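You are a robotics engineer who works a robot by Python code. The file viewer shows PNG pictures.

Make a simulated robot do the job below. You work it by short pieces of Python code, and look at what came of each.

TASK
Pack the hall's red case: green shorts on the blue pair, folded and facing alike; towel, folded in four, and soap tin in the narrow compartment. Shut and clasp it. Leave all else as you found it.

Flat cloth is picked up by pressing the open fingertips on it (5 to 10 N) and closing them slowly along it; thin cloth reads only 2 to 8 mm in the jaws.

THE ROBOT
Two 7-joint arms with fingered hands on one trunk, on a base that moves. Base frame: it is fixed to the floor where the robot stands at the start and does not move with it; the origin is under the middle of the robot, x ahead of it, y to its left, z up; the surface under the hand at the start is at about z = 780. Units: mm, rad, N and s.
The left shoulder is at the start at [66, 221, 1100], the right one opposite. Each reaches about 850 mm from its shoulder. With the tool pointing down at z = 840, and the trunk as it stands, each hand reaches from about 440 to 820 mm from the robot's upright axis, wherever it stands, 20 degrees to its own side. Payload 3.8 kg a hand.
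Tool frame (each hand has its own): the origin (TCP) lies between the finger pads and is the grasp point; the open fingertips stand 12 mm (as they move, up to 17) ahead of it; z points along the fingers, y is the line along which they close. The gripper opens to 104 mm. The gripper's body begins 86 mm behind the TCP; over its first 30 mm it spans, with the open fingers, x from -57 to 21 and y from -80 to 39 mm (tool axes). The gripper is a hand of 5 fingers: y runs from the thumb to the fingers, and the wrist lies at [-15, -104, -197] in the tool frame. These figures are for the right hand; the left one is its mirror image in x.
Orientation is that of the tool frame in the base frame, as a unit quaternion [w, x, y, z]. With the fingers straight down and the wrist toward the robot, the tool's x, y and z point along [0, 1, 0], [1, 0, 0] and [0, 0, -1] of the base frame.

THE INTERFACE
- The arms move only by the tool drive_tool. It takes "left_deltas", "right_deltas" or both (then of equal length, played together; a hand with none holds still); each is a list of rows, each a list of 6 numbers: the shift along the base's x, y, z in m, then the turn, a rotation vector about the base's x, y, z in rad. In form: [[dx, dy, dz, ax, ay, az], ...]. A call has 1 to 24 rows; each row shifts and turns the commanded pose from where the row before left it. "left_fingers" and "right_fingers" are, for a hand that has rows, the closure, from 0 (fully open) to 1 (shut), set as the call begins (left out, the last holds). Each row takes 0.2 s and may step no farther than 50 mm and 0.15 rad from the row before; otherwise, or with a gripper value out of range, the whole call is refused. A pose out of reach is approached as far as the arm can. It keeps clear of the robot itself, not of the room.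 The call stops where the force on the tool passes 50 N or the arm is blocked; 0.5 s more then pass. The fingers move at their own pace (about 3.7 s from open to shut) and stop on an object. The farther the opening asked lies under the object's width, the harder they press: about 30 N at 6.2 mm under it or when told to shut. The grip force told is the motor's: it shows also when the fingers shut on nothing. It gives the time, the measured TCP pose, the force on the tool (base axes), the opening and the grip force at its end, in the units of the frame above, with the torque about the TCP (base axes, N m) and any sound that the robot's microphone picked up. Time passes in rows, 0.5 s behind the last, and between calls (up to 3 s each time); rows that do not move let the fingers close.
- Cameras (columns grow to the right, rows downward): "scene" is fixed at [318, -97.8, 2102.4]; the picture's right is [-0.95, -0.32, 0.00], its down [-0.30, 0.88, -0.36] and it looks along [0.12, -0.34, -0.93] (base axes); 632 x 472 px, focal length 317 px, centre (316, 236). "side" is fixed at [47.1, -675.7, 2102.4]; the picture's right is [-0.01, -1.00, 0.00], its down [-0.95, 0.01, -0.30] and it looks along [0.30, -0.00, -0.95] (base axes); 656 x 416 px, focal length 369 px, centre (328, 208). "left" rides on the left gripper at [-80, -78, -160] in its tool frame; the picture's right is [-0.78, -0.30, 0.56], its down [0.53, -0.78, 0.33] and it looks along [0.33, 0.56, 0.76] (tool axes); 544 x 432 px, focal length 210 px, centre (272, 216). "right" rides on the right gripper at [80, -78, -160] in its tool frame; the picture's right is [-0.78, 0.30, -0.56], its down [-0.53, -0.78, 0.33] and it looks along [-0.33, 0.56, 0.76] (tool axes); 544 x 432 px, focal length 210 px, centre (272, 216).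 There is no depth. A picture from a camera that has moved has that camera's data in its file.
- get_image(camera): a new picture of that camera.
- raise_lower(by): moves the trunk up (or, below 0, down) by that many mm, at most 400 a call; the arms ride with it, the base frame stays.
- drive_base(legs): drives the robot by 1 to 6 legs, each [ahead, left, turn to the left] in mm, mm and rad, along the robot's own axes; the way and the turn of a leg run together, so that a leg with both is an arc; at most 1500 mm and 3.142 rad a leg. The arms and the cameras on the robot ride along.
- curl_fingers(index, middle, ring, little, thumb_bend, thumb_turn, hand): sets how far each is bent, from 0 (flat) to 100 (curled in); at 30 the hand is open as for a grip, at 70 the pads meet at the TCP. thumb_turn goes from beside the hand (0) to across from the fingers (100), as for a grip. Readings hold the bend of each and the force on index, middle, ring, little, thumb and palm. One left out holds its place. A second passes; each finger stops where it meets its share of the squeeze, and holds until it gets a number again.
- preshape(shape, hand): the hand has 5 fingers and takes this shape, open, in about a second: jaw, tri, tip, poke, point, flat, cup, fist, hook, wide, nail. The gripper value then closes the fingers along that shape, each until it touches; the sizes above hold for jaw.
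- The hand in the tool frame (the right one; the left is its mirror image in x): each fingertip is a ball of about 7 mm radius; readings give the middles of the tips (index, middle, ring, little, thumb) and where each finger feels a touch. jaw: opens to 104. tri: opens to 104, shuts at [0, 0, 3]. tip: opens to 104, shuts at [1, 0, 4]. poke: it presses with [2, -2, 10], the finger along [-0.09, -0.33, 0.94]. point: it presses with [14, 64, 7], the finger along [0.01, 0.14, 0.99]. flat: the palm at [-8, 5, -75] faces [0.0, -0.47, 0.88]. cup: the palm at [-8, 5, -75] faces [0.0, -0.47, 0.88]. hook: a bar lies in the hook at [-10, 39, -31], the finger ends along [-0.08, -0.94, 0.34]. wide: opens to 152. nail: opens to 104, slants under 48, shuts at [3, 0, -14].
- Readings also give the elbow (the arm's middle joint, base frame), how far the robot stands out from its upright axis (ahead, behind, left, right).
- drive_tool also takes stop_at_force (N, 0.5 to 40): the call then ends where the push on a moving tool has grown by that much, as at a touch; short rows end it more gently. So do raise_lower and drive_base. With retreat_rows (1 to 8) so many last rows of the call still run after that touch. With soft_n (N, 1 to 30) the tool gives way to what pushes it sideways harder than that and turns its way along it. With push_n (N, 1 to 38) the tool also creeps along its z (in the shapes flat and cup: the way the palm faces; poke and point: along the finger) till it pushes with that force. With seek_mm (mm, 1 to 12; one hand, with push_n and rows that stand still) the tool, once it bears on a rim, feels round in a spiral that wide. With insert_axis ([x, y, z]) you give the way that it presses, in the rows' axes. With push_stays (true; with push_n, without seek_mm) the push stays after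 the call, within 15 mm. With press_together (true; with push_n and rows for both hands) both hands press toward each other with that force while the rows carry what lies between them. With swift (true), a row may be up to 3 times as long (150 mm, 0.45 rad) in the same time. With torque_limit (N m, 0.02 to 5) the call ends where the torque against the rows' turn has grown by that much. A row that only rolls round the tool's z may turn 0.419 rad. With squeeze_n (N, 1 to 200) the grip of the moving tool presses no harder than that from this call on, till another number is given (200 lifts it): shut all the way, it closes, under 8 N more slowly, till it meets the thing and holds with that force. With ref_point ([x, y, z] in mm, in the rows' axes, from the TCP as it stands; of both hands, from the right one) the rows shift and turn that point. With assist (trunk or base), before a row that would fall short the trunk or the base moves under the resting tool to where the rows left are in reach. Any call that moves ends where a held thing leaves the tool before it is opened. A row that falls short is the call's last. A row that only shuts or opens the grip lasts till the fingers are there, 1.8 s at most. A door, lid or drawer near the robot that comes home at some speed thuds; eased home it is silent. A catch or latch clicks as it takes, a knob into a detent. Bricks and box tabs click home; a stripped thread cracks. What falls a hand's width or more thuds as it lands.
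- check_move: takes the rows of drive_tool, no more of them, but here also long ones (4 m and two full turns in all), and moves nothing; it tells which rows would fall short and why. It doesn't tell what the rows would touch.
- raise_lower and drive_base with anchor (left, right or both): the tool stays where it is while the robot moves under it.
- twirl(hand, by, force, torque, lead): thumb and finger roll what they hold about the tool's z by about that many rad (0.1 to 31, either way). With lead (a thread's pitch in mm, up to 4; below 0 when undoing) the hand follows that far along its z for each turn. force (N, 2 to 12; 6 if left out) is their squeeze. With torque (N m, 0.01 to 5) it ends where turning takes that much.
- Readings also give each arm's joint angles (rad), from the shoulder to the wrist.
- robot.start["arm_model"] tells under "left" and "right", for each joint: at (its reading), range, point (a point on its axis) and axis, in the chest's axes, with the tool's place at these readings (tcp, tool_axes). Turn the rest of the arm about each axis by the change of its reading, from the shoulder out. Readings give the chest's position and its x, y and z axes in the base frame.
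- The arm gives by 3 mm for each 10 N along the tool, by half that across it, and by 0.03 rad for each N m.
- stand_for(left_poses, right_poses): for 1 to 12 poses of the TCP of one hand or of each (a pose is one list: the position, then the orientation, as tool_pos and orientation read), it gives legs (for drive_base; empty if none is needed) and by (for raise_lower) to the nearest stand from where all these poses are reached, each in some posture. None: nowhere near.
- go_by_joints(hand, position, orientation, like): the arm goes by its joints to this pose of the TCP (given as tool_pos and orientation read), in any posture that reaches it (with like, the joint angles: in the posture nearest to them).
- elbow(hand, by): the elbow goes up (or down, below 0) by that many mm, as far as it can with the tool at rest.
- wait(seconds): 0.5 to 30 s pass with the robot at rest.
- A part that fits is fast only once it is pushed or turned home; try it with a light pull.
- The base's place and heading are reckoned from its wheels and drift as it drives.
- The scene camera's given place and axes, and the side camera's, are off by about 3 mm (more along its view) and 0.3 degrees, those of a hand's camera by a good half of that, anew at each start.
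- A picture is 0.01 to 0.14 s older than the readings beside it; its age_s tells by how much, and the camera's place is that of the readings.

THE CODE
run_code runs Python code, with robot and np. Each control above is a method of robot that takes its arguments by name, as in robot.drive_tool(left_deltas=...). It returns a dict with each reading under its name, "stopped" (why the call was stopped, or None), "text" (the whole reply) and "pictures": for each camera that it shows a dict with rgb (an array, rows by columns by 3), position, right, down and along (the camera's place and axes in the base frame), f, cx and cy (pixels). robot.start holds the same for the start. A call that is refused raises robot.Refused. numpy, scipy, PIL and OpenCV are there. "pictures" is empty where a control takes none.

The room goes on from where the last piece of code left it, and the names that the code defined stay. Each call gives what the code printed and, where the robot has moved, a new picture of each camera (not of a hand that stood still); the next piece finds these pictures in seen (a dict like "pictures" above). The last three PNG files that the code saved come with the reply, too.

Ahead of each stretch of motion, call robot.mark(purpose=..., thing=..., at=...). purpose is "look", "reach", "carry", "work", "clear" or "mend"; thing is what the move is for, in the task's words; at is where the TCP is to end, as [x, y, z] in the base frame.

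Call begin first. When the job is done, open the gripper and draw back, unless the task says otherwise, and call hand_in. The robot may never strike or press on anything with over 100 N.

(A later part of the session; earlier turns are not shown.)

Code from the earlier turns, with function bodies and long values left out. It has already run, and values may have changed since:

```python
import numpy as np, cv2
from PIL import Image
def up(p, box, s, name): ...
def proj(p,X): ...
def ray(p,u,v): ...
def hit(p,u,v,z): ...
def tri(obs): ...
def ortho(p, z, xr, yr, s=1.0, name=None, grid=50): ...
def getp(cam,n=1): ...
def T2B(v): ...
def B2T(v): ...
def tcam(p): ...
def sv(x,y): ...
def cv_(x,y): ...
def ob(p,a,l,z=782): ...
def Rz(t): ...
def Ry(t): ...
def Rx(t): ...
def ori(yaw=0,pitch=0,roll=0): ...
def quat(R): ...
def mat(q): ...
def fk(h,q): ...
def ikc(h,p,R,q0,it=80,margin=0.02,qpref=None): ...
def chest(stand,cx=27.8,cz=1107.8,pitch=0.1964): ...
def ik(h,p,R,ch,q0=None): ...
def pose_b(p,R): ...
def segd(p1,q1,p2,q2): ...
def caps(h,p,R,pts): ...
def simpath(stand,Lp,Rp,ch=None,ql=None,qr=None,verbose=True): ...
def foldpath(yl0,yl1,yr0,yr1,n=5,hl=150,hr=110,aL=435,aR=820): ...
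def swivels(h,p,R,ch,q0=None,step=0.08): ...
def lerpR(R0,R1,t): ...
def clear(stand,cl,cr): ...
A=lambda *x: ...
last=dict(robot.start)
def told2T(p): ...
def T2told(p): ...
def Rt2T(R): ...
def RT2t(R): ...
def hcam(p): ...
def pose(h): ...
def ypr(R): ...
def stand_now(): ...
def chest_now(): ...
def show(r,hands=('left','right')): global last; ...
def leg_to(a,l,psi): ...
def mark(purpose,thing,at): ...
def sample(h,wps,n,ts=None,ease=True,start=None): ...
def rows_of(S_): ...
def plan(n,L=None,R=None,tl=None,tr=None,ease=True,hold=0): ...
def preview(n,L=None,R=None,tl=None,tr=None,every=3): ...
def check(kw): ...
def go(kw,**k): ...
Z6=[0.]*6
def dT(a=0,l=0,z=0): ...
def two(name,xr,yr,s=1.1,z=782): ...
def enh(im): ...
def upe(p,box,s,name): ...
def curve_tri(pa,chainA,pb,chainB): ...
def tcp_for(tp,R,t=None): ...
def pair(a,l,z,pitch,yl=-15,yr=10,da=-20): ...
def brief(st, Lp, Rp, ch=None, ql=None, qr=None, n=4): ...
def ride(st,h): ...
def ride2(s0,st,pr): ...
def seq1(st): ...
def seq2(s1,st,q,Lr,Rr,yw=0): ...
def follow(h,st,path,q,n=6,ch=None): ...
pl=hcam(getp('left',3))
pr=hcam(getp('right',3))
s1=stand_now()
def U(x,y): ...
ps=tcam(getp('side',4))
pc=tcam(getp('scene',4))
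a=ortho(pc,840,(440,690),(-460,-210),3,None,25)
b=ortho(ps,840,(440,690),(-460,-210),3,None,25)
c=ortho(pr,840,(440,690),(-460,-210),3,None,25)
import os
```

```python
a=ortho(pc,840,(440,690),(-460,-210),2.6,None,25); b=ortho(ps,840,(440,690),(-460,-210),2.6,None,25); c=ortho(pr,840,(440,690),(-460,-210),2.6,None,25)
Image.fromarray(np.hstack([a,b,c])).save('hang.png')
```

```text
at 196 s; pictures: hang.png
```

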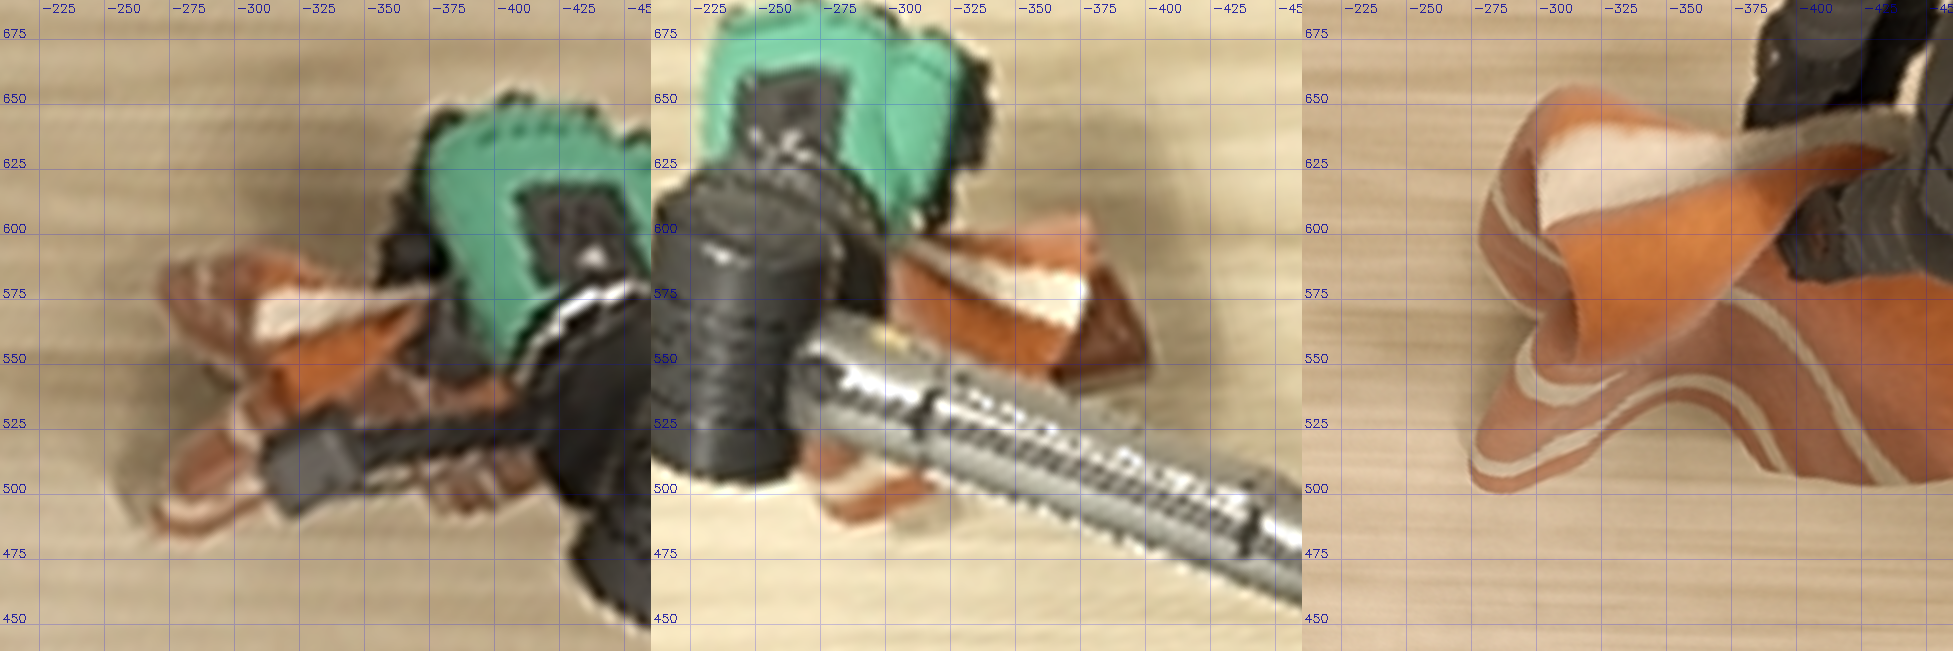

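```python
mark('mend','soap tin',(773,-130,800))
r=show(robot.preshape(shape='tri',hand='left'))
print(last['left_fingertips'],last['left_bend'])
Lw=[(A(762,-160,900),ori(-45,0,10)),(A(773,-131,848),ori(-13,0,0))]
Rw=[(A(558,-375,1048),ori(2,0,0)),(A(545,-440,1062),ori(2,0,0))]
kw=plan(13,Lw,Rw,tl=[0.55,1],tr=[0.5,1]); r=check(kw)
preview(13,Lw,Rw,tl=[0.55,1],tr=[0.5,1],every=4)
if 'every row is in reach' in r['text']:
    r=go(kw,left_fingers=0.2)
    print(last['left_fingertips'],last['left_bend'])
    pl=hcam(getp('left',3))
    a=ortho(pl,784,(660,880),(-240,-20),3,None,20); b=ortho(pl,816,(660,880),(-240,-20),3,None,20)
    Image.fromarray(np.hstack([a,b])).save('o.png')
```

```text
t 197.4 stopped: None | stand [  51.8 -352.9  -20.4] chest [  80. -363. 1109.] pitch 0.195 travel [-184.0, 273.0]
  left [ 749.2 -232.9  921.5] ypr [-90.6   0.1  27.8] F [-0.4  0.1  0. ] gap 97.1 grip 0.1 ff [0.0, 0.1, 0.0, 0.1, 0.0, 0.0] elb [ 394.   28. 1019.] q [ 0.98  1.11 -0.54  1.57  1.57 -1.14 -1.18]
  right [ 564.  -333.2 1004.5] ypr [ 1.5 -0.3 -0. ] F [-0.1 -0.1 -0.6] gap 0.0 grip 16.5 ff [0.0, 0.0, 0.0, 0.1, 0.1, 0.0] elb [ 317. -645. 1172.] q [ 2.   -0.03 -1.5   1.51  1.21 -1.4   1.21]
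[[-8.1, 52.6, 4.7], [8.8, 53.5, 4.8], [24.5, -8.6, -51.6], [36.0, -8.8, -58.7], [0.2, -56.7, 1.6]] [34.0, 33.0, 93.0, 94.0, 33.0, 98.0]
check: every row is in reach
left fingertips at the last pose, as now bent (base frame): [[760.0, -328.0, 844.0], [767.0, -313.0, 843.0], [717.0, -272.0, 900.0], [722.0, -262.0, 906.0], [662.0, -273.0, 846.0]]
right fingertips at the last pose, as now bent (base frame): [[429.0, -544.0, 1058.0], [427.0, -560.0, 1057.0], [420.0, -577.0, 1062.0], [431.0, -594.0, 1075.0], [405.0, -546.0, 1058.0]]
[ 755. -192.  915.] [ 562. -353. 1032.] err 0 0 elb [ 388.   38. 1029.] [ 310. -662. 1182.] {'arms': (141, 'cam', 'fing'), 'wallL': (373, 'elbow'), 'wallR': (374, 'elbow'), 'table': (177, 'elbow'), 'torso': (191, 'elbow')} 
     [ 0.99  1.17 -0.57  1.57  1.44 -1.13 -0.73] [ 2.04  0.03 -1.46  1.54  1.25 -1.43  1.16]
[ 764. -152.  893.] [ 555. -391. 1054.] err 0 0 elb [ 383.   42. 1031.] [ 297. -694. 1188.] {'arms': (170, 'cam', 'fing'), 'wallL': (369, 'elbow'), 'wallR': (342, 'elbow'), 'table': (179, 'elbow'), 'torso': (202, 'fore')} 
     [ 0.98  1.19 -0.6   1.54  1.26 -1.13 -0.17] [ 2.05  0.14 -1.43  1.61  1.29 -1.45  1.11]
[ 772. -133.  855.] [ 547. -433. 1062.] err 0 0 elb [ 377.   45. 1024.] [ 280. -729. 1186.] {'arms': (223, 'cam', 'fing'), 'wallL': (366, 'elbow'), 'wallR': (307, 'elbow'), 'table': (172, 'elbow'), 'torso': (206, 'wrist')} 
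     [ 0.9   1.2  -0.61  1.52  1.1  -1.06  0.27] [ 2.05  0.28 -1.4   1.71  1.31 -1.46  1.07]
[ 773. -131.  848.] [ 545. -440. 1062.] err 0 0 elb [ 376.   45. 1022.] [ 277. -734. 1185.] {'arms': (232, 'cam', 'fing'), 'wallL': (366, 'elbow'), 'wallR': (302, 'elbow'), 'table': (170, 'elbow'), 'torso': (207, 'wrist')} 
     [ 0.89  1.2  -0.61  1.52  1.08 -1.05  0.34] [ 2.05  0.3  -1.4   1.72  1.31 -1.45  1.06]
t 200.6 stopped: None | stand [  51.8 -352.9  -20.4] chest [  80. -364. 1108.] pitch 0.196 travel [-184.0, 273.0]
  left [ 772.4 -130.8  848.3] ypr [-12.9  -0.2  -0. ] F [-0.5  0.3  0. ] gap 82.6 grip 0.1 ff [0.0, 0.0, 0.0, 0.0, 0.0, 0.0] elb [ 376.   44. 1018.] q [ 0.87  1.18 -0.57  1.52  1.06 -1.07  0.33]
  right [ 544.7 -440.1 1062.1] ypr [ 2.1 -0.1  0.4] F [ 0.  -0.1 -0.5] gap 0.0 grip 16.3 ff [0.1, 0.0, 0.1, 0.0, 0.1, 0.0] elb [ 277. -735. 1183.] q [ 2.04  0.3  -1.39  1.72  1.31 -1.46  1.06]
  + left joints allow a turn about the tool's z of [1.396, -2.269]
  + right joints allow a turn about the tool's z of [1.745, -2.269]
[[-8.7, 48.7, 4.4], [8.1, 48.9, 3.8], [25.6, -7.2, -55.3], [36.1, -8.2, -61.4], [0.0, -50.4, 2.8]] [38.0, 38.0, 95.0, 96.0, 39.0, 98.0]
at 201 s; pictures: scene, right, left, side, o.png
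```

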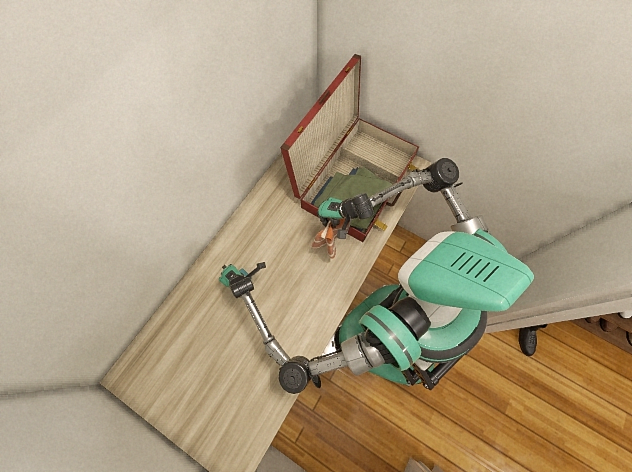

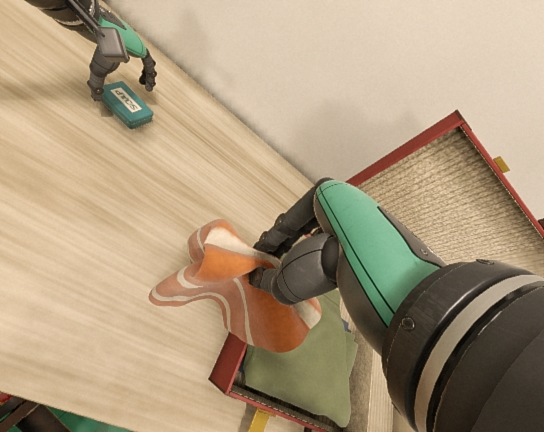

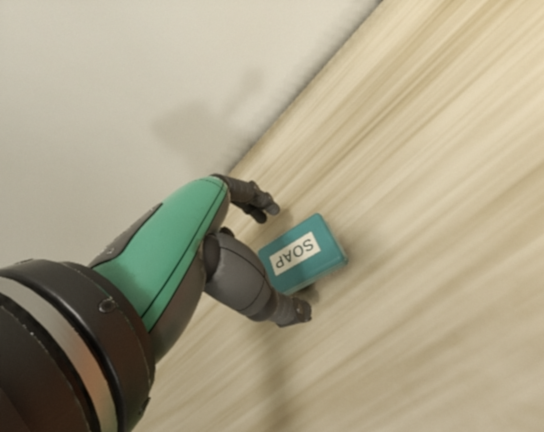

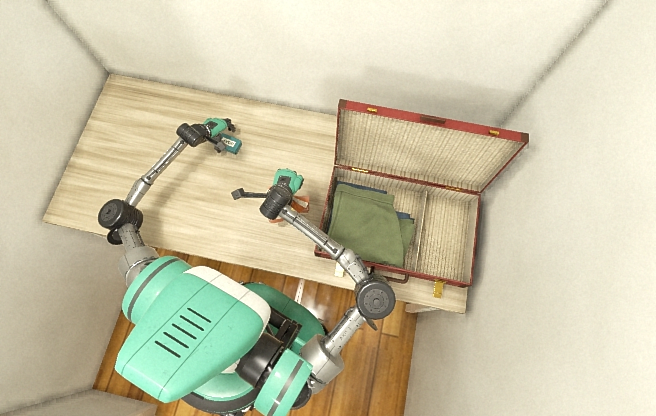

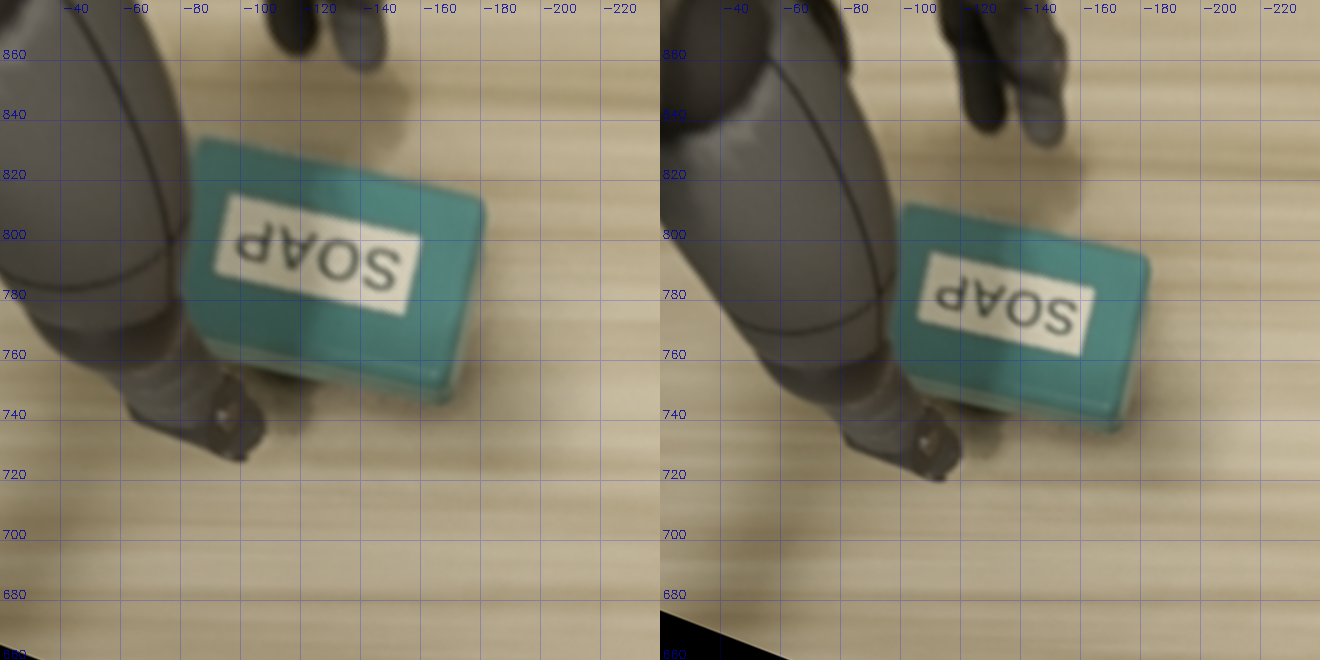

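```python
mark('reach','soap tin',(780.5,-134,798))
kw=plan(6,[(A(779,-133.5,825),ori(-13,0,0)),(A(780.5,-134,798),ori(-13,0,0))],tl=[0.5,1])
r=go(kw)
r=go(dict(left_deltas=[Z6]*2),left_fingers=0.55,squeeze_n=11)
print(last['left_fingertips'])
mark('carry','soap tin',(672,-995,806))
r=go(dict(left_deltas=[dT(0,0,4),dT(0,0,6),dT(0,0,6),dT(0,0,4),Z6,Z6]))
print(last['left_fingertips'])
pl=hcam(getp('left',2)); upe(pl,(180,180,360,340),6,'tin.png')
```

```text
t 202.3 stopped: None | stand [  51.8 -352.9  -20.4] chest [  80. -363. 1109.] pitch 0.195 travel [-184.0, 273.0]
  left [ 781.  -133.6  797.5] ypr [-13.1  -0.2   0.1] F [-0.4  0.4 -0.1] gap 82.6 grip 0.2 ff [0.0, 0.0, 0.0, 0.1, 0.1, 0.1] elb [ 380.   34. 1002.] q [ 0.84  1.12 -0.63  1.44  1.02 -0.96  0.32]
  right [ 544.8 -440.  1062. ] ypr [ 1.9 -0.   0.3] F [-0.1 -0.1 -0.6] gap 0.0 grip 16.3 ff [0.1, 0.0, 0.1, 0.1, 0.0, 0.0] elb [ 277. -735. 1183.] q [ 2.04  0.3  -1.39  1.72  1.31 -1.46  1.06]
  + left joints allow a turn about the tool's z of [1.222, -2.094]
t 204.0 stopped: None | stand [  51.8 -352.9  -20.4] chest [  80. -363. 1109.] pitch 0.195 travel [-184.0, 273.0]
  left [ 781.  -133.4  797.7] ypr [-13.1  -0.2   0.1] F [-0.5  0.2 -0.2] gap 50.8 grip 11.1 ff [5.4, 4.6, 0.1, 0.0, 10.2, 0.0] elb [ 379.   34. 1002.] q [ 0.84  1.12 -0.63  1.44  1.02 -0.96  0.32]
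  right [ 544.8 -440.  1062. ] ypr [ 1.9 -0.   0.3] F [ 0.  -0.1 -0.6] gap 0.0 grip 15.7 ff [0.0, 0.1, 0.1, 0.0, 0.0, 0.0] elb [ 277. -735. 1183.] q [ 2.04  0.3  -1.39  1.72  1.31 -1.46  1.06]
  + left_mean force [-0.4, 0.38, -0.17]
  + left_touch [[-6.9, 28.9, 3.7], [8.2, 27.9, 3.7], None, None, [0.5, -28.1, 2.7]]
  + right_mean force [-0.06, -0.14, -0.58]
  + left joints allow a turn about the tool's z of [1.222, -2.094]
[[-7.5, 32.9, 4.7], [8.3, 32.8, 3.8], [24.0, -6.7, -63.2], [36.2, -6.4, -68.1], [-0.1, -32.6, 3.3]]
t 205.6 stopped: None | stand [  51.8 -352.9  -20.4] chest [  80. -363. 1109.] pitch 0.195 travel [-184.0, 273.0]
  left [ 780.8 -134.   818.2] ypr [-13.1  -0.2   0.1] F [-0.4  0.3 -1.5] gap 50.8 grip 11.3 ff [5.5, 4.4, 0.0, 0.0, 10.1, 0.0] elb [ 381.   36. 1008.] q [ 0.86  1.14 -0.62  1.46  1.03 -1.01  0.32]
  right [ 544.9 -439.9 1061.9] ypr [ 1.9 -0.   0.3] F [ 0.  -0.2 -0.6] gap 0.0 grip 16.0 ff [0.0, 0.0, 0.0, 0.1, 0.1, 0.1] elb [ 277. -735. 1183.] q [ 2.04  0.3  -1.39  1.72  1.31 -1.46  1.06]
  + left_mean force [-0.43, 0.33, -1.5]
  + left_touch [[-8.3, 27.5, 4.0], [8.5, 27.7, 4.1], None, None, [-0.6, -28.2, 3.2]]
  + right_mean force [-0.02, -0.15, -0.59]
  + left joints allow a turn about the tool's z of [1.222, -2.094]
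[[-7.5, 32.9, 4.7], [8.3, 32.8, 3.8], [24.7, -5.3, -64.9], [37.2, -6.0, -71.4], [-0.1, -32.6, 3.3]]
at 206 s; pictures: scene, left, side, tin.png
```

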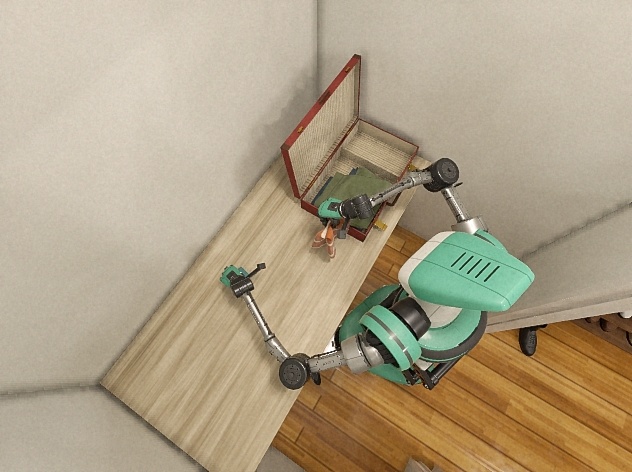

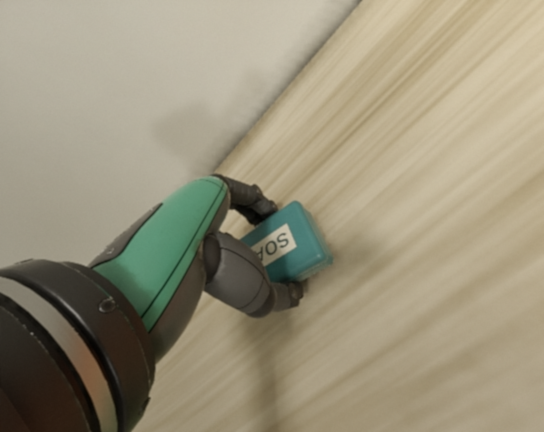

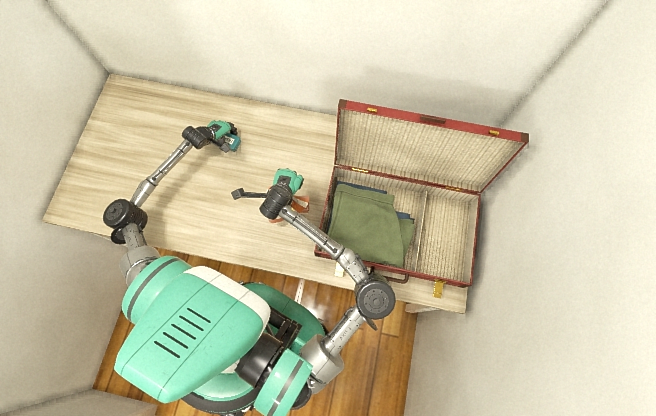

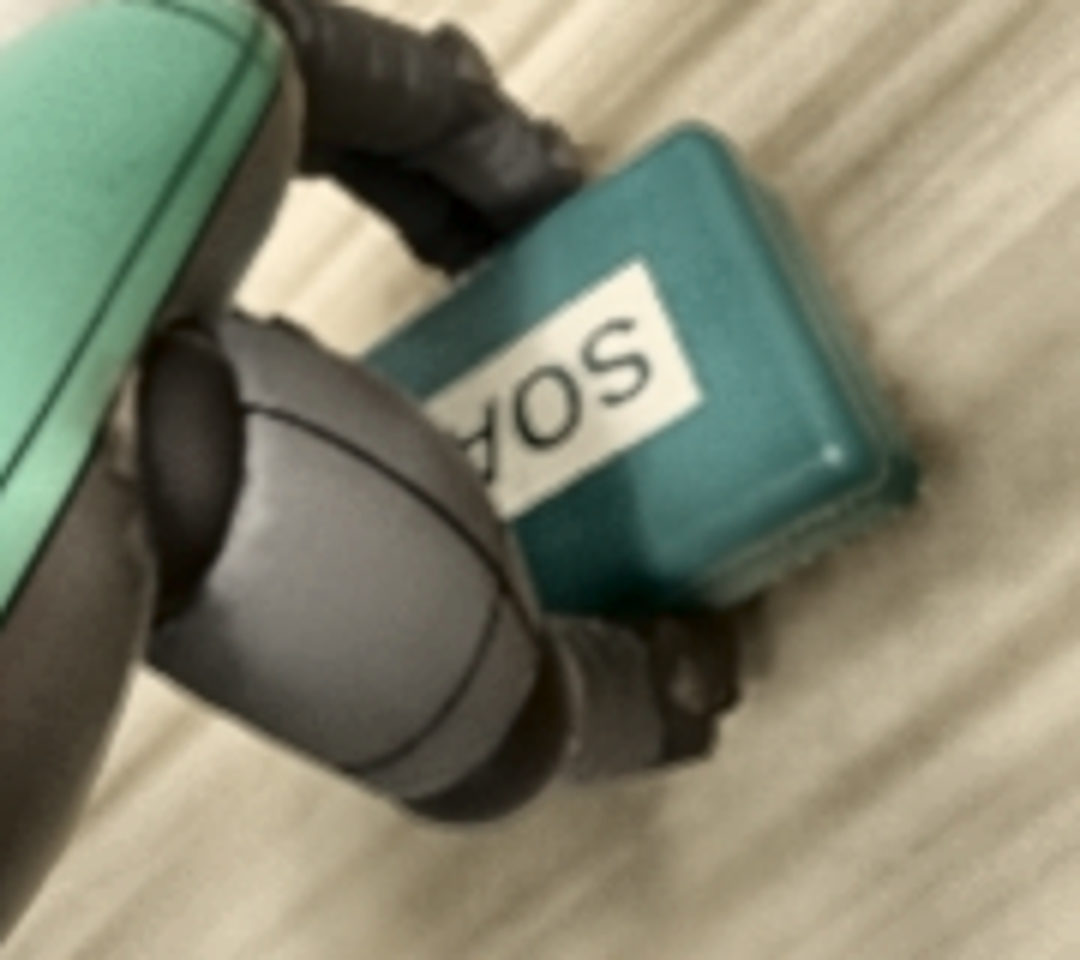

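```python
tin_ref=pl['rgb'].copy()
s1=stand_now()
Rp=[pose('right'),(A(500,-690,1058),ori(1,0,0))]
qr,out=follow('right',s1,Rp,np.array(last['right_joint angles']))
print(out[-1])
for st in [(105,-450,-20),(105,-460,-22),(105,-440,-20)]:
    r0=ride2(s1,st,Rp[-1])
    R=[r0,(A(500,-995,1040),ori(0,0,0)),(A(455,-995,960),ori(0,-5,0)),(A(605,-995,822),ori(0,-25,0)),(A(620,-995,900),ori(0,-10,0)),(A(400,-970,950),ori(0,25,0))]
    q2,o=follow('right',st,R,qr)
    print(st,'ride',r0[0].round(),'maxerr',round(max(x[0] for x in o)),'wall by seg',[round(min(x[1][1] for x in o[1+6*i:7+6*i])+1108-72) for i in range(5)],round(o[0][1][1]+1108-72),'minq4',round(min(x[2][3] for x in o),2),'elb z',round(min(x[1][2] for x in o)),'q6',round(min(x[2][5] for x in o),2))
Lw=[(A(755,-145,870),ori(-20,0,0)),(A(630,-230,930),ori(-45,0,0))]
Rw=[Rp[-1]]
kw=plan(14,Lw,Rw,tl=[0.33,1]); r=check(kw)
if 'every row is in reach' in r['text']:
    mark('carry','towel',(605,-995,822))
    r=go(kw); print(last['left_fingertips'],last['right_fingertips'])
    pl=hcam(getp('left',2))
    Image.fromarray(np.hstack([tin_ref[180:340,180:360],pl['rgb'][180:340,180:360]])).resize((1440,640),Image.LANCZOS).save('tin.png')
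```

```text
(np.float64(0.014994448827798997), array([ 128.34466865, -859.725895  , 1138.82591105]), array([ 1.93552353,  0.98350385, -1.31276891,  1.9007072 ,  1.44731255, -1.36817718,  0.56977265]))
(105, -450, -20) ride [ 556. -784. 1058.] maxerr 0 wall by seg [62, 62, 62, 97, 63] 80 minq4 0.7 elb z 1071 q6 -1.37
(105, -460, -22) ride [ 544. -809. 1058.] maxerr 0 wall by seg [53, 53, 53, 91, 54] 67 minq4 0.68 elb z 1070 q6 -1.37
(105, -440, -20) ride [ 556. -774. 1058.] maxerr 0 wall by seg [72, 72, 72, 108, 73] 90 minq4 0.63 elb z 1071 q6 -1.37
check: every row is in reach
left fingertips at the last pose, as now bent (base frame): [[564.0, -396.0, 926.0], [578.0, -387.0, 926.0], [572.0, -346.0, 995.0], [581.0, -338.0, 1001.0], [536.0, -336.0, 927.0]]
right fingertips at the last pose, as now bent (base frame): [[331.0, -778.0, 1054.0], [328.0, -794.0, 1052.0], [321.0, -811.0, 1059.0], [332.0, -828.0, 1072.0], [306.0, -780.0, 1054.0]]
t 209.2 stopped: None | stand [  51.8 -352.8  -20.4] chest [  80. -364. 1108.] pitch 0.196 travel [-184.0, 273.0]
  left [ 630.1 -230.2  929.5] ypr [-44.6   0.1  -0. ] F [-0.2  0.2 -1.4] gap 50.7 grip 11.3 ff [5.4, 4.9, 0.0, 0.0, 10.3, 0.0] elb [ 336.   85. 1081.] q [ 0.78  1.48 -0.47  2.05  1.48 -1.07  0.12]
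  right [ 500.4 -690.2 1058.3] ypr [ 1.2  0.2 -0.3] F [ 0.1  0.  -0.5] gap 0.0 grip 15.7 ff [0.0, 0.0, 0.1, 0.1, 0.1, 0.0] elb [ 127. -861. 1142.] q [ 1.96  0.99 -1.34  1.92  1.45 -1.36  0.57]
  + left_touch [[-8.7, 28.4, 4.1], [8.7, 28.3, 3.4], None, None, [-0.4, -28.2, 1.8]]
  + left joints allow a turn about the tool's z of [2.967, -2.793]
  + right joints allow a turn about the tool's z of [2.618, -2.094]
[[-9.0, 32.8, 4.6], [8.6, 32.7, 4.8], [25.4, -4.2, -65.9], [37.2, -6.0, -71.4], [-0.1, -32.6, 3.3]] [[5.5, 3.0, 2.9], [-9.7, 3.0, 5.8], [-28.6, 0.2, -0.4], [-42.8, 14.4, -13.0], [-1.3, -20.7, 4.1]]
at 209 s; pictures: scene, right, left, side, tin.png
```

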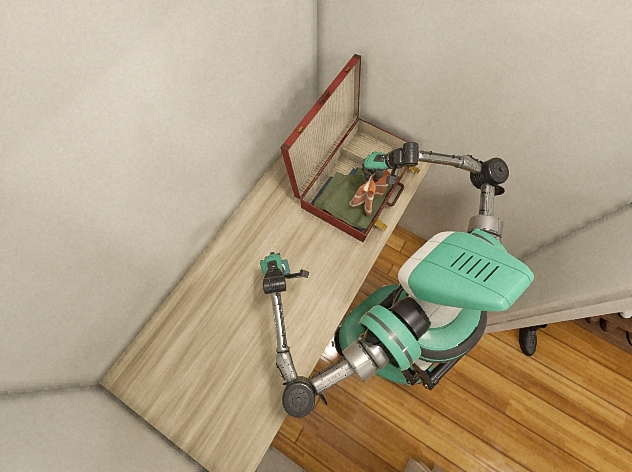

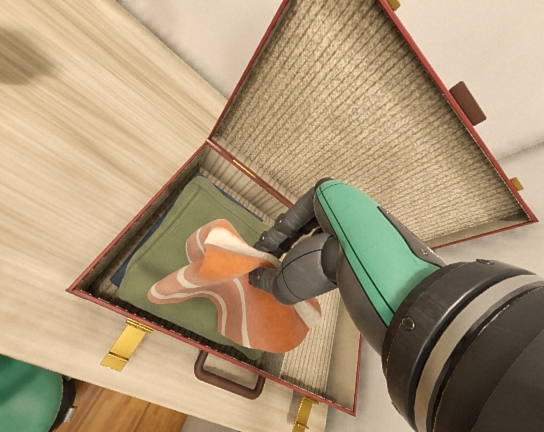

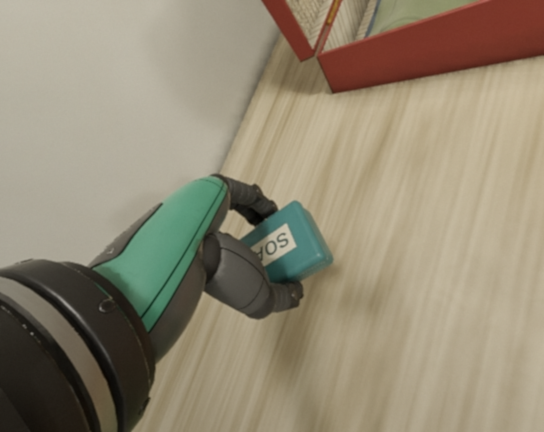

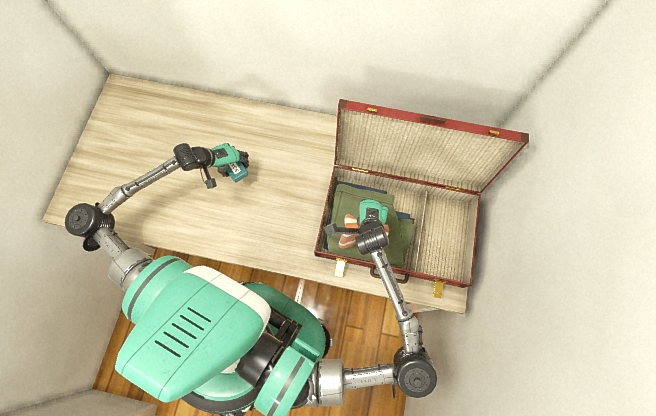

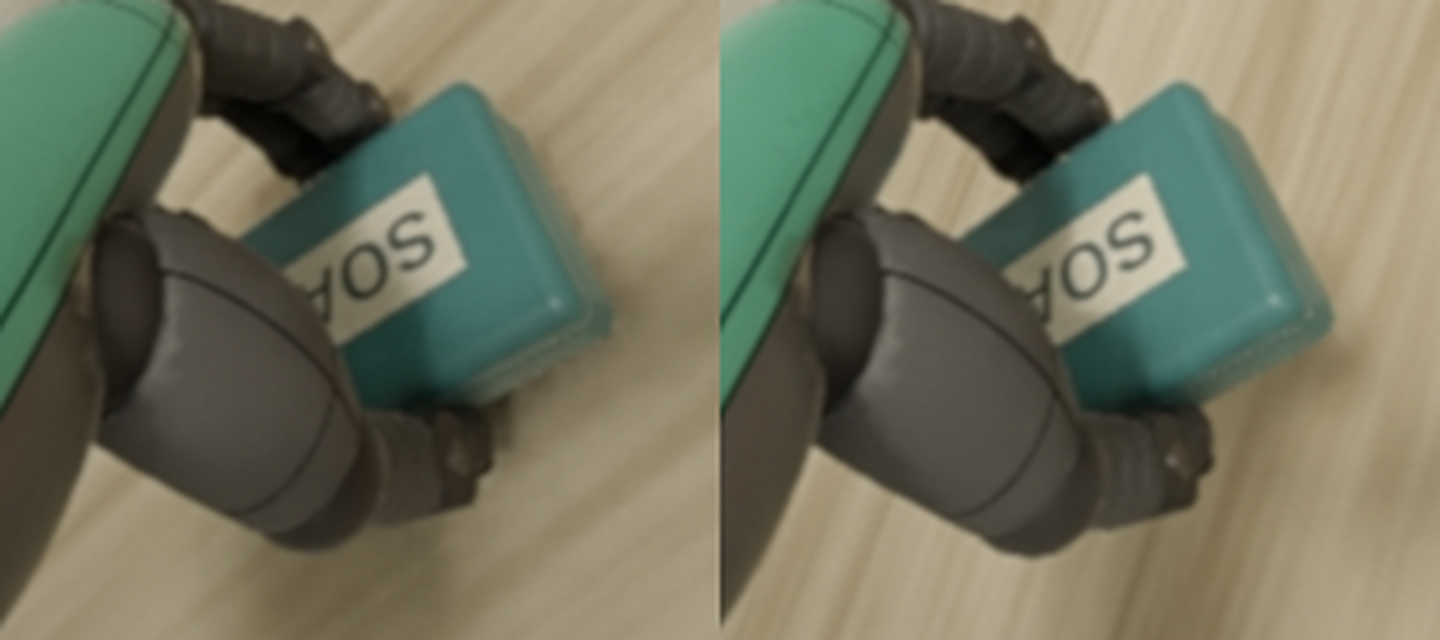

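```python
mark('carry','towel',(605,-995,822))
r=show(robot.drive_base(legs=[leg_to(104,-448,-20)]))
pr=hcam(getp('right',3))
a=ortho(pr,862,(330,800),(-1120,-520),1.5,None,50); b=ortho(tcam(getp('side',3)),862,(330,800),(-1120,-520),1.5,None,50)
Image.fromarray(np.hstack([a,b])).save('o.png')
```

```text
t 211.2 stopped: None | stand [ 109.8 -448.5  -20.1] chest [ 133. -459. 1108.] pitch 0.195 travel [-183.0, 273.0]
  left [ 682.3 -321.8  930.4] ypr [-44.7   0.1  -0. ] F [-0.5  0.4 -1.5] gap 50.7 grip 10.7 ff [5.3, 5.0, 0.0, 0.0, 10.3, 0.0] elb [ 387.   -9. 1080.] q [ 0.78  1.47 -0.47  2.05  1.49 -1.07  0.1 ]
  right [ 555.3 -782.  1058.5] ypr [ 1.5  0.  -0.3] F [-0.3  0.  -0.6] gap 0.0 grip 15.7 ff [0.1, 0.1, 0.0, 0.0, 0.1, 0.1] elb [ 184. -956. 1142.] q [ 1.96  0.99 -1.34  1.92  1.45 -1.36  0.57]
  + left_touch [[-9.3, 27.4, 3.8], [8.9, 28.9, 4.5], None, None, [-0.5, -28.0, 2.4]]
at 211 s; pictures: scene, right, left, side, o.png
```

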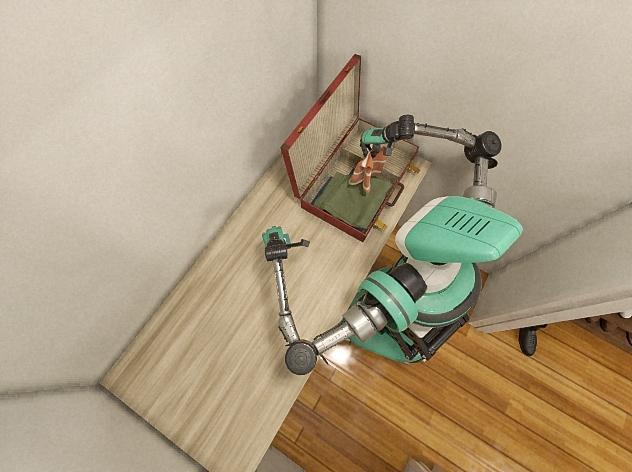

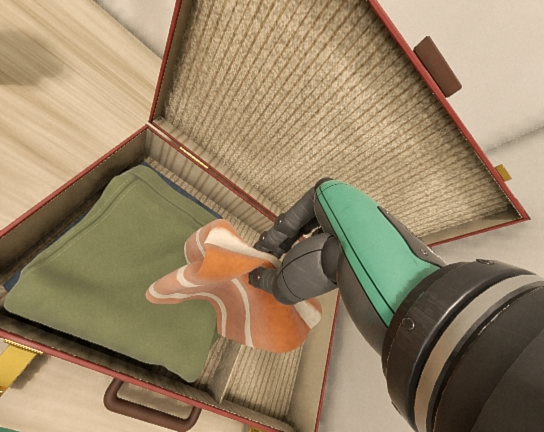

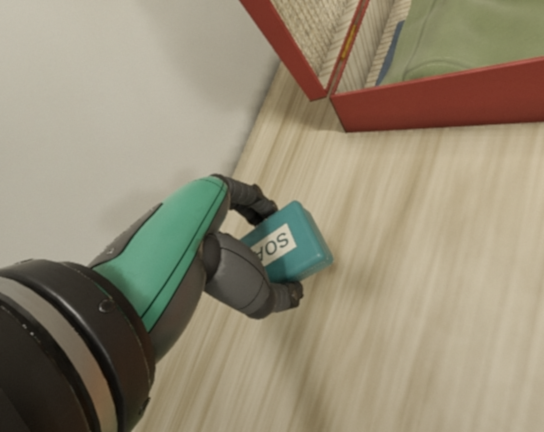

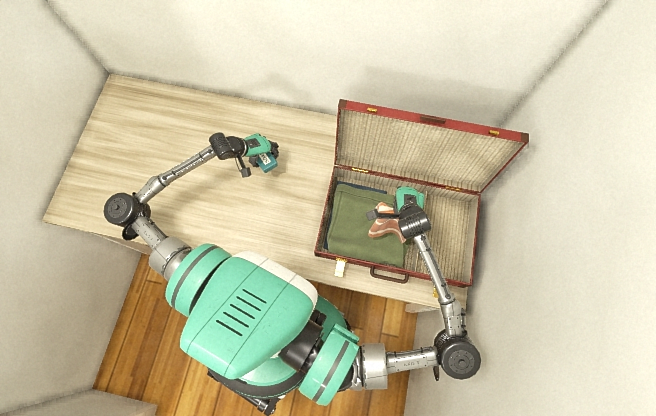

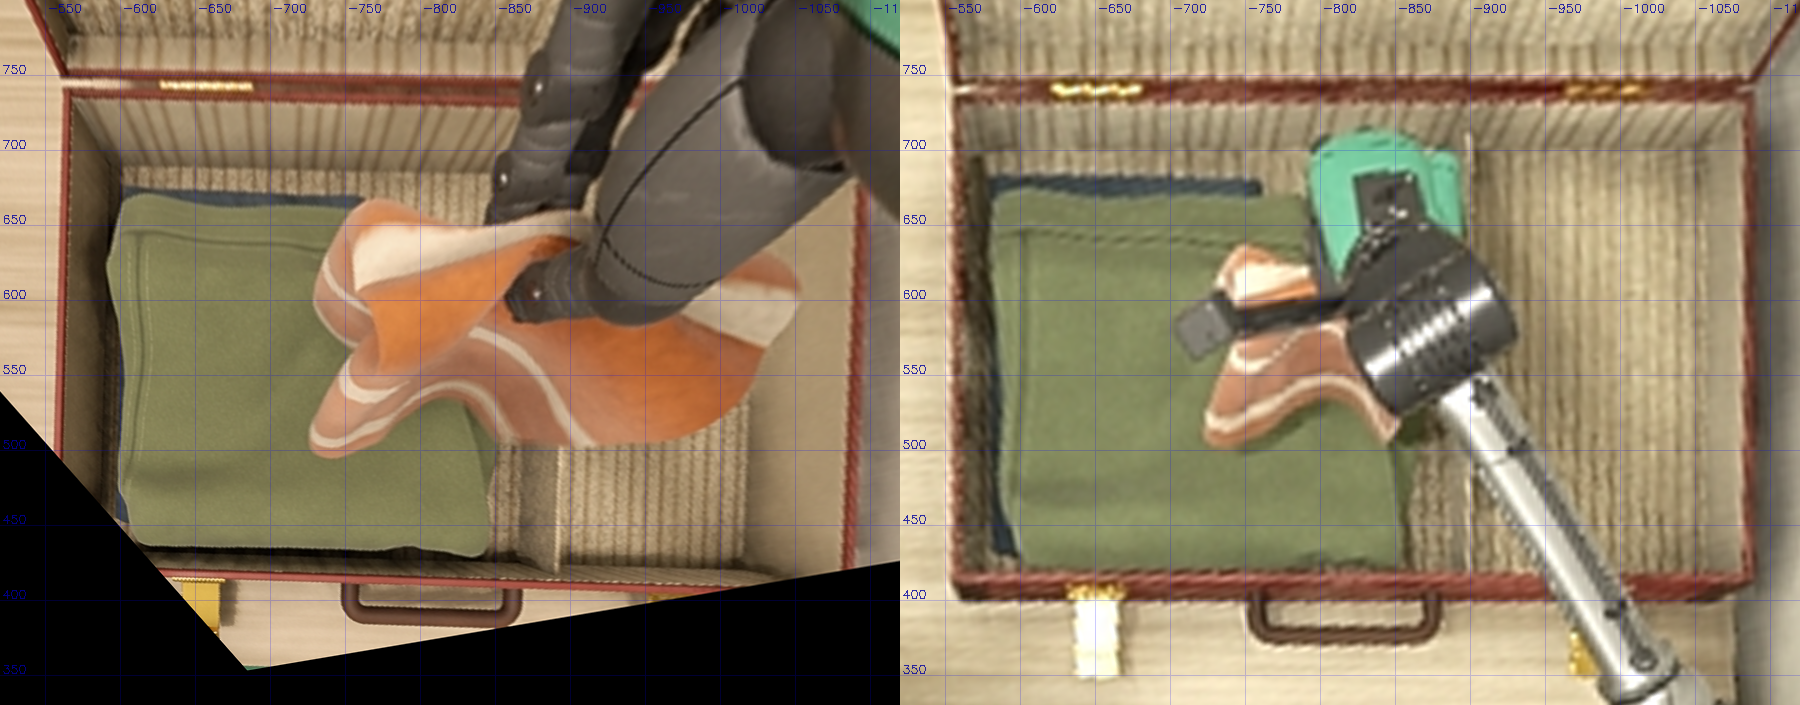

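```python
Rw=[(A(640,-925,1058),ori(0,8,0)),(A(680,-993,1043),ori(-1,14,0)),(A(688,-994,1003),ori(-1,17,0)),(A(710,-995,977),ori(-1,18,0))]
tr=[0.36,0.62,0.82,1]
kw=plan(18,None,Rw,tr=tr); r=check(kw)
preview(18,None,Rw,tr=tr,every=3)
if 'every row is in reach' in r['text']:
    r=go(kw); print(last['right_fingertips'])
    pr=hcam(getp('right',3)); up(pr,(100,130,400,432),4,'h.png')
    ps=getp('side',3); pc=getp('scene',3)
    a=np.array(Image.fromarray(ps['rgb'][150:310,390:510]).resize((720,960),Image.LANCZOS)); b=np.array(Image.fromarray(pc['rgb'][70:230,310:430]).resize((720,960),Image.LANCZOS))
    Image.fromarray(np.hstack([a,b])).save('h2.png')
```

```text
check: every row is in reach
right fingertips at the last pose, as now bent (base frame): [[470.0, -1122.0, 974.0], [467.0, -1138.0, 972.0], [458.0, -1154.0, 977.0], [464.0, -1171.0, 994.0], [447.0, -1124.0, 966.0]]
[ 682. -322.  930.] [ 587. -836. 1058.] err 0 0 elb [ 387.   -8. 1080.] [ 184. -957. 1136.] {'arms': (342, 'upper', 'upper'), 'wallL': (419, 'elbow'), 'wallR': (79, 'elbow'), 'table': (228, 'elbow'), 'torso': (302, 'elbow')} 
     [ 0.78  1.47 -0.47  2.04  1.49 -1.07  0.1 ] [ 1.92  1.   -1.34  1.75  1.45 -1.28  0.41]
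[ 682. -322.  930.] [ 628. -904. 1058.] err 0 0 elb [ 387.   -8. 1080.] [ 193. -955. 1131.] {'arms': (342, 'upper', 'upper'), 'wallL': (419, 'elbow'), 'wallR': (81, 'elbow'), 'table': (228, 'elbow'), 'torso': (301, 'elbow')} 
     [ 0.78  1.47 -0.47  2.04  1.49 -1.07  0.1 ] [ 1.89  0.97 -1.33  1.51  1.47 -1.17  0.21]
[ 682. -322.  930.] [ 666. -972. 1053.] err 0 0 elb [ 387.   -8. 1080.] [ 213. -947. 1124.] {'arms': (342, 'upper', 'upper'), 'wallL': (419, 'elbow'), 'wallR': (77, 'hand'), 'table': (228, 'elbow'), 'torso': (297, 'elbow')} 
     [ 0.78  1.47 -0.47  2.04  1.49 -1.07  0.1 ] [ 1.84  0.9  -1.31  1.23  1.52 -1.05 -0.02]
[ 682. -322.  930.] [ 684. -994. 1029.] err 0 0 elb [ 387.   -8. 1080.] [ 216. -947. 1110.] {'arms': (342, 'upper', 'upper'), 'wallL': (419, 'elbow'), 'wallR': (56, 'hand'), 'table': (228, 'elbow'), 'torso': (297, 'elbow')} 
     [ 0.78  1.47 -0.47  2.04  1.49 -1.07  0.1 ] [ 1.77  0.89 -1.3   1.16  1.54 -0.92 -0.09]
[ 682. -322.  930.] [ 693. -994.  993.] err 0 0 elb [ 387.   -8. 1080.] [ 215. -947. 1095.] {'arms': (342, 'upper', 'upper'), 'wallL': (419, 'elbow'), 'wallR': (55, 'hand'), 'table': (228, 'elbow'), 'torso': (298, 'elbow')} 
     [ 0.78  1.47 -0.47  2.04  1.49 -1.07  0.1 ] [ 1.7   0.9  -1.3   1.17  1.53 -0.8  -0.1 ]
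[ 682. -322.  930.] [ 710. -995.  977.] err 0 0 elb [ 387.   -8. 1080.] [ 230. -940. 1089.] {'arms': (342, 'upper', 'upper'), 'wallL': (419, 'elbow'), 'wallR': (54, 'hand'), 'table': (228, 'elbow'), 'torso': (294, 'elbow')} 
     [ 0.78  1.47 -0.47  2.04  1.49 -1.07  0.1 ] [ 1.67  0.84 -1.3   1.09  1.54 -0.76 -0.14]
t 218.4 stopped: None | stand [ 109.7 -448.4  -20.1] chest [ 134. -459. 1108.] pitch 0.196 travel [-183.0, 273.0]
  left [ 682.7 -322.1  930.1] ypr [-44.7   0.1  -0. ] F [-0.2  0.2 -1.4] gap 50.7 grip 10.6 ff [5.3, 4.9, 0.0, 0.0, 10.3, 0.0] elb [ 387.   -9. 1080.] q [ 0.78  1.47 -0.47  2.05  1.49 -1.07  0.1 ]
  right [ 710.  -995.5  976.1] ypr [-0.9 17.9  0.2] F [-0.3 -0.1 -0.6] gap 0.0 grip 16.4 ff [0.0, 0.1, 0.0, 0.0, 0.0, 0.0] elb [ 230. -941. 1088.] q [ 1.67  0.84 -1.3   1.08  1.55 -0.77 -0.15]
  + left_touch [[-9.0, 27.3, 3.7], [9.2, 28.5, 3.0], None, None, [0.0, -28.8, 1.6]]
  + right joints allow a turn about the tool's z of [1.92, -0.524]
[[6.5, 4.8, 5.0], [-9.9, 5.0, 7.0], [-28.6, 0.2, -0.4], [-42.8, 14.4, -13.0], [-1.0, -19.7, 3.5]]
at 219 s; pictures: scene, right, side, h.png, h2.png
```

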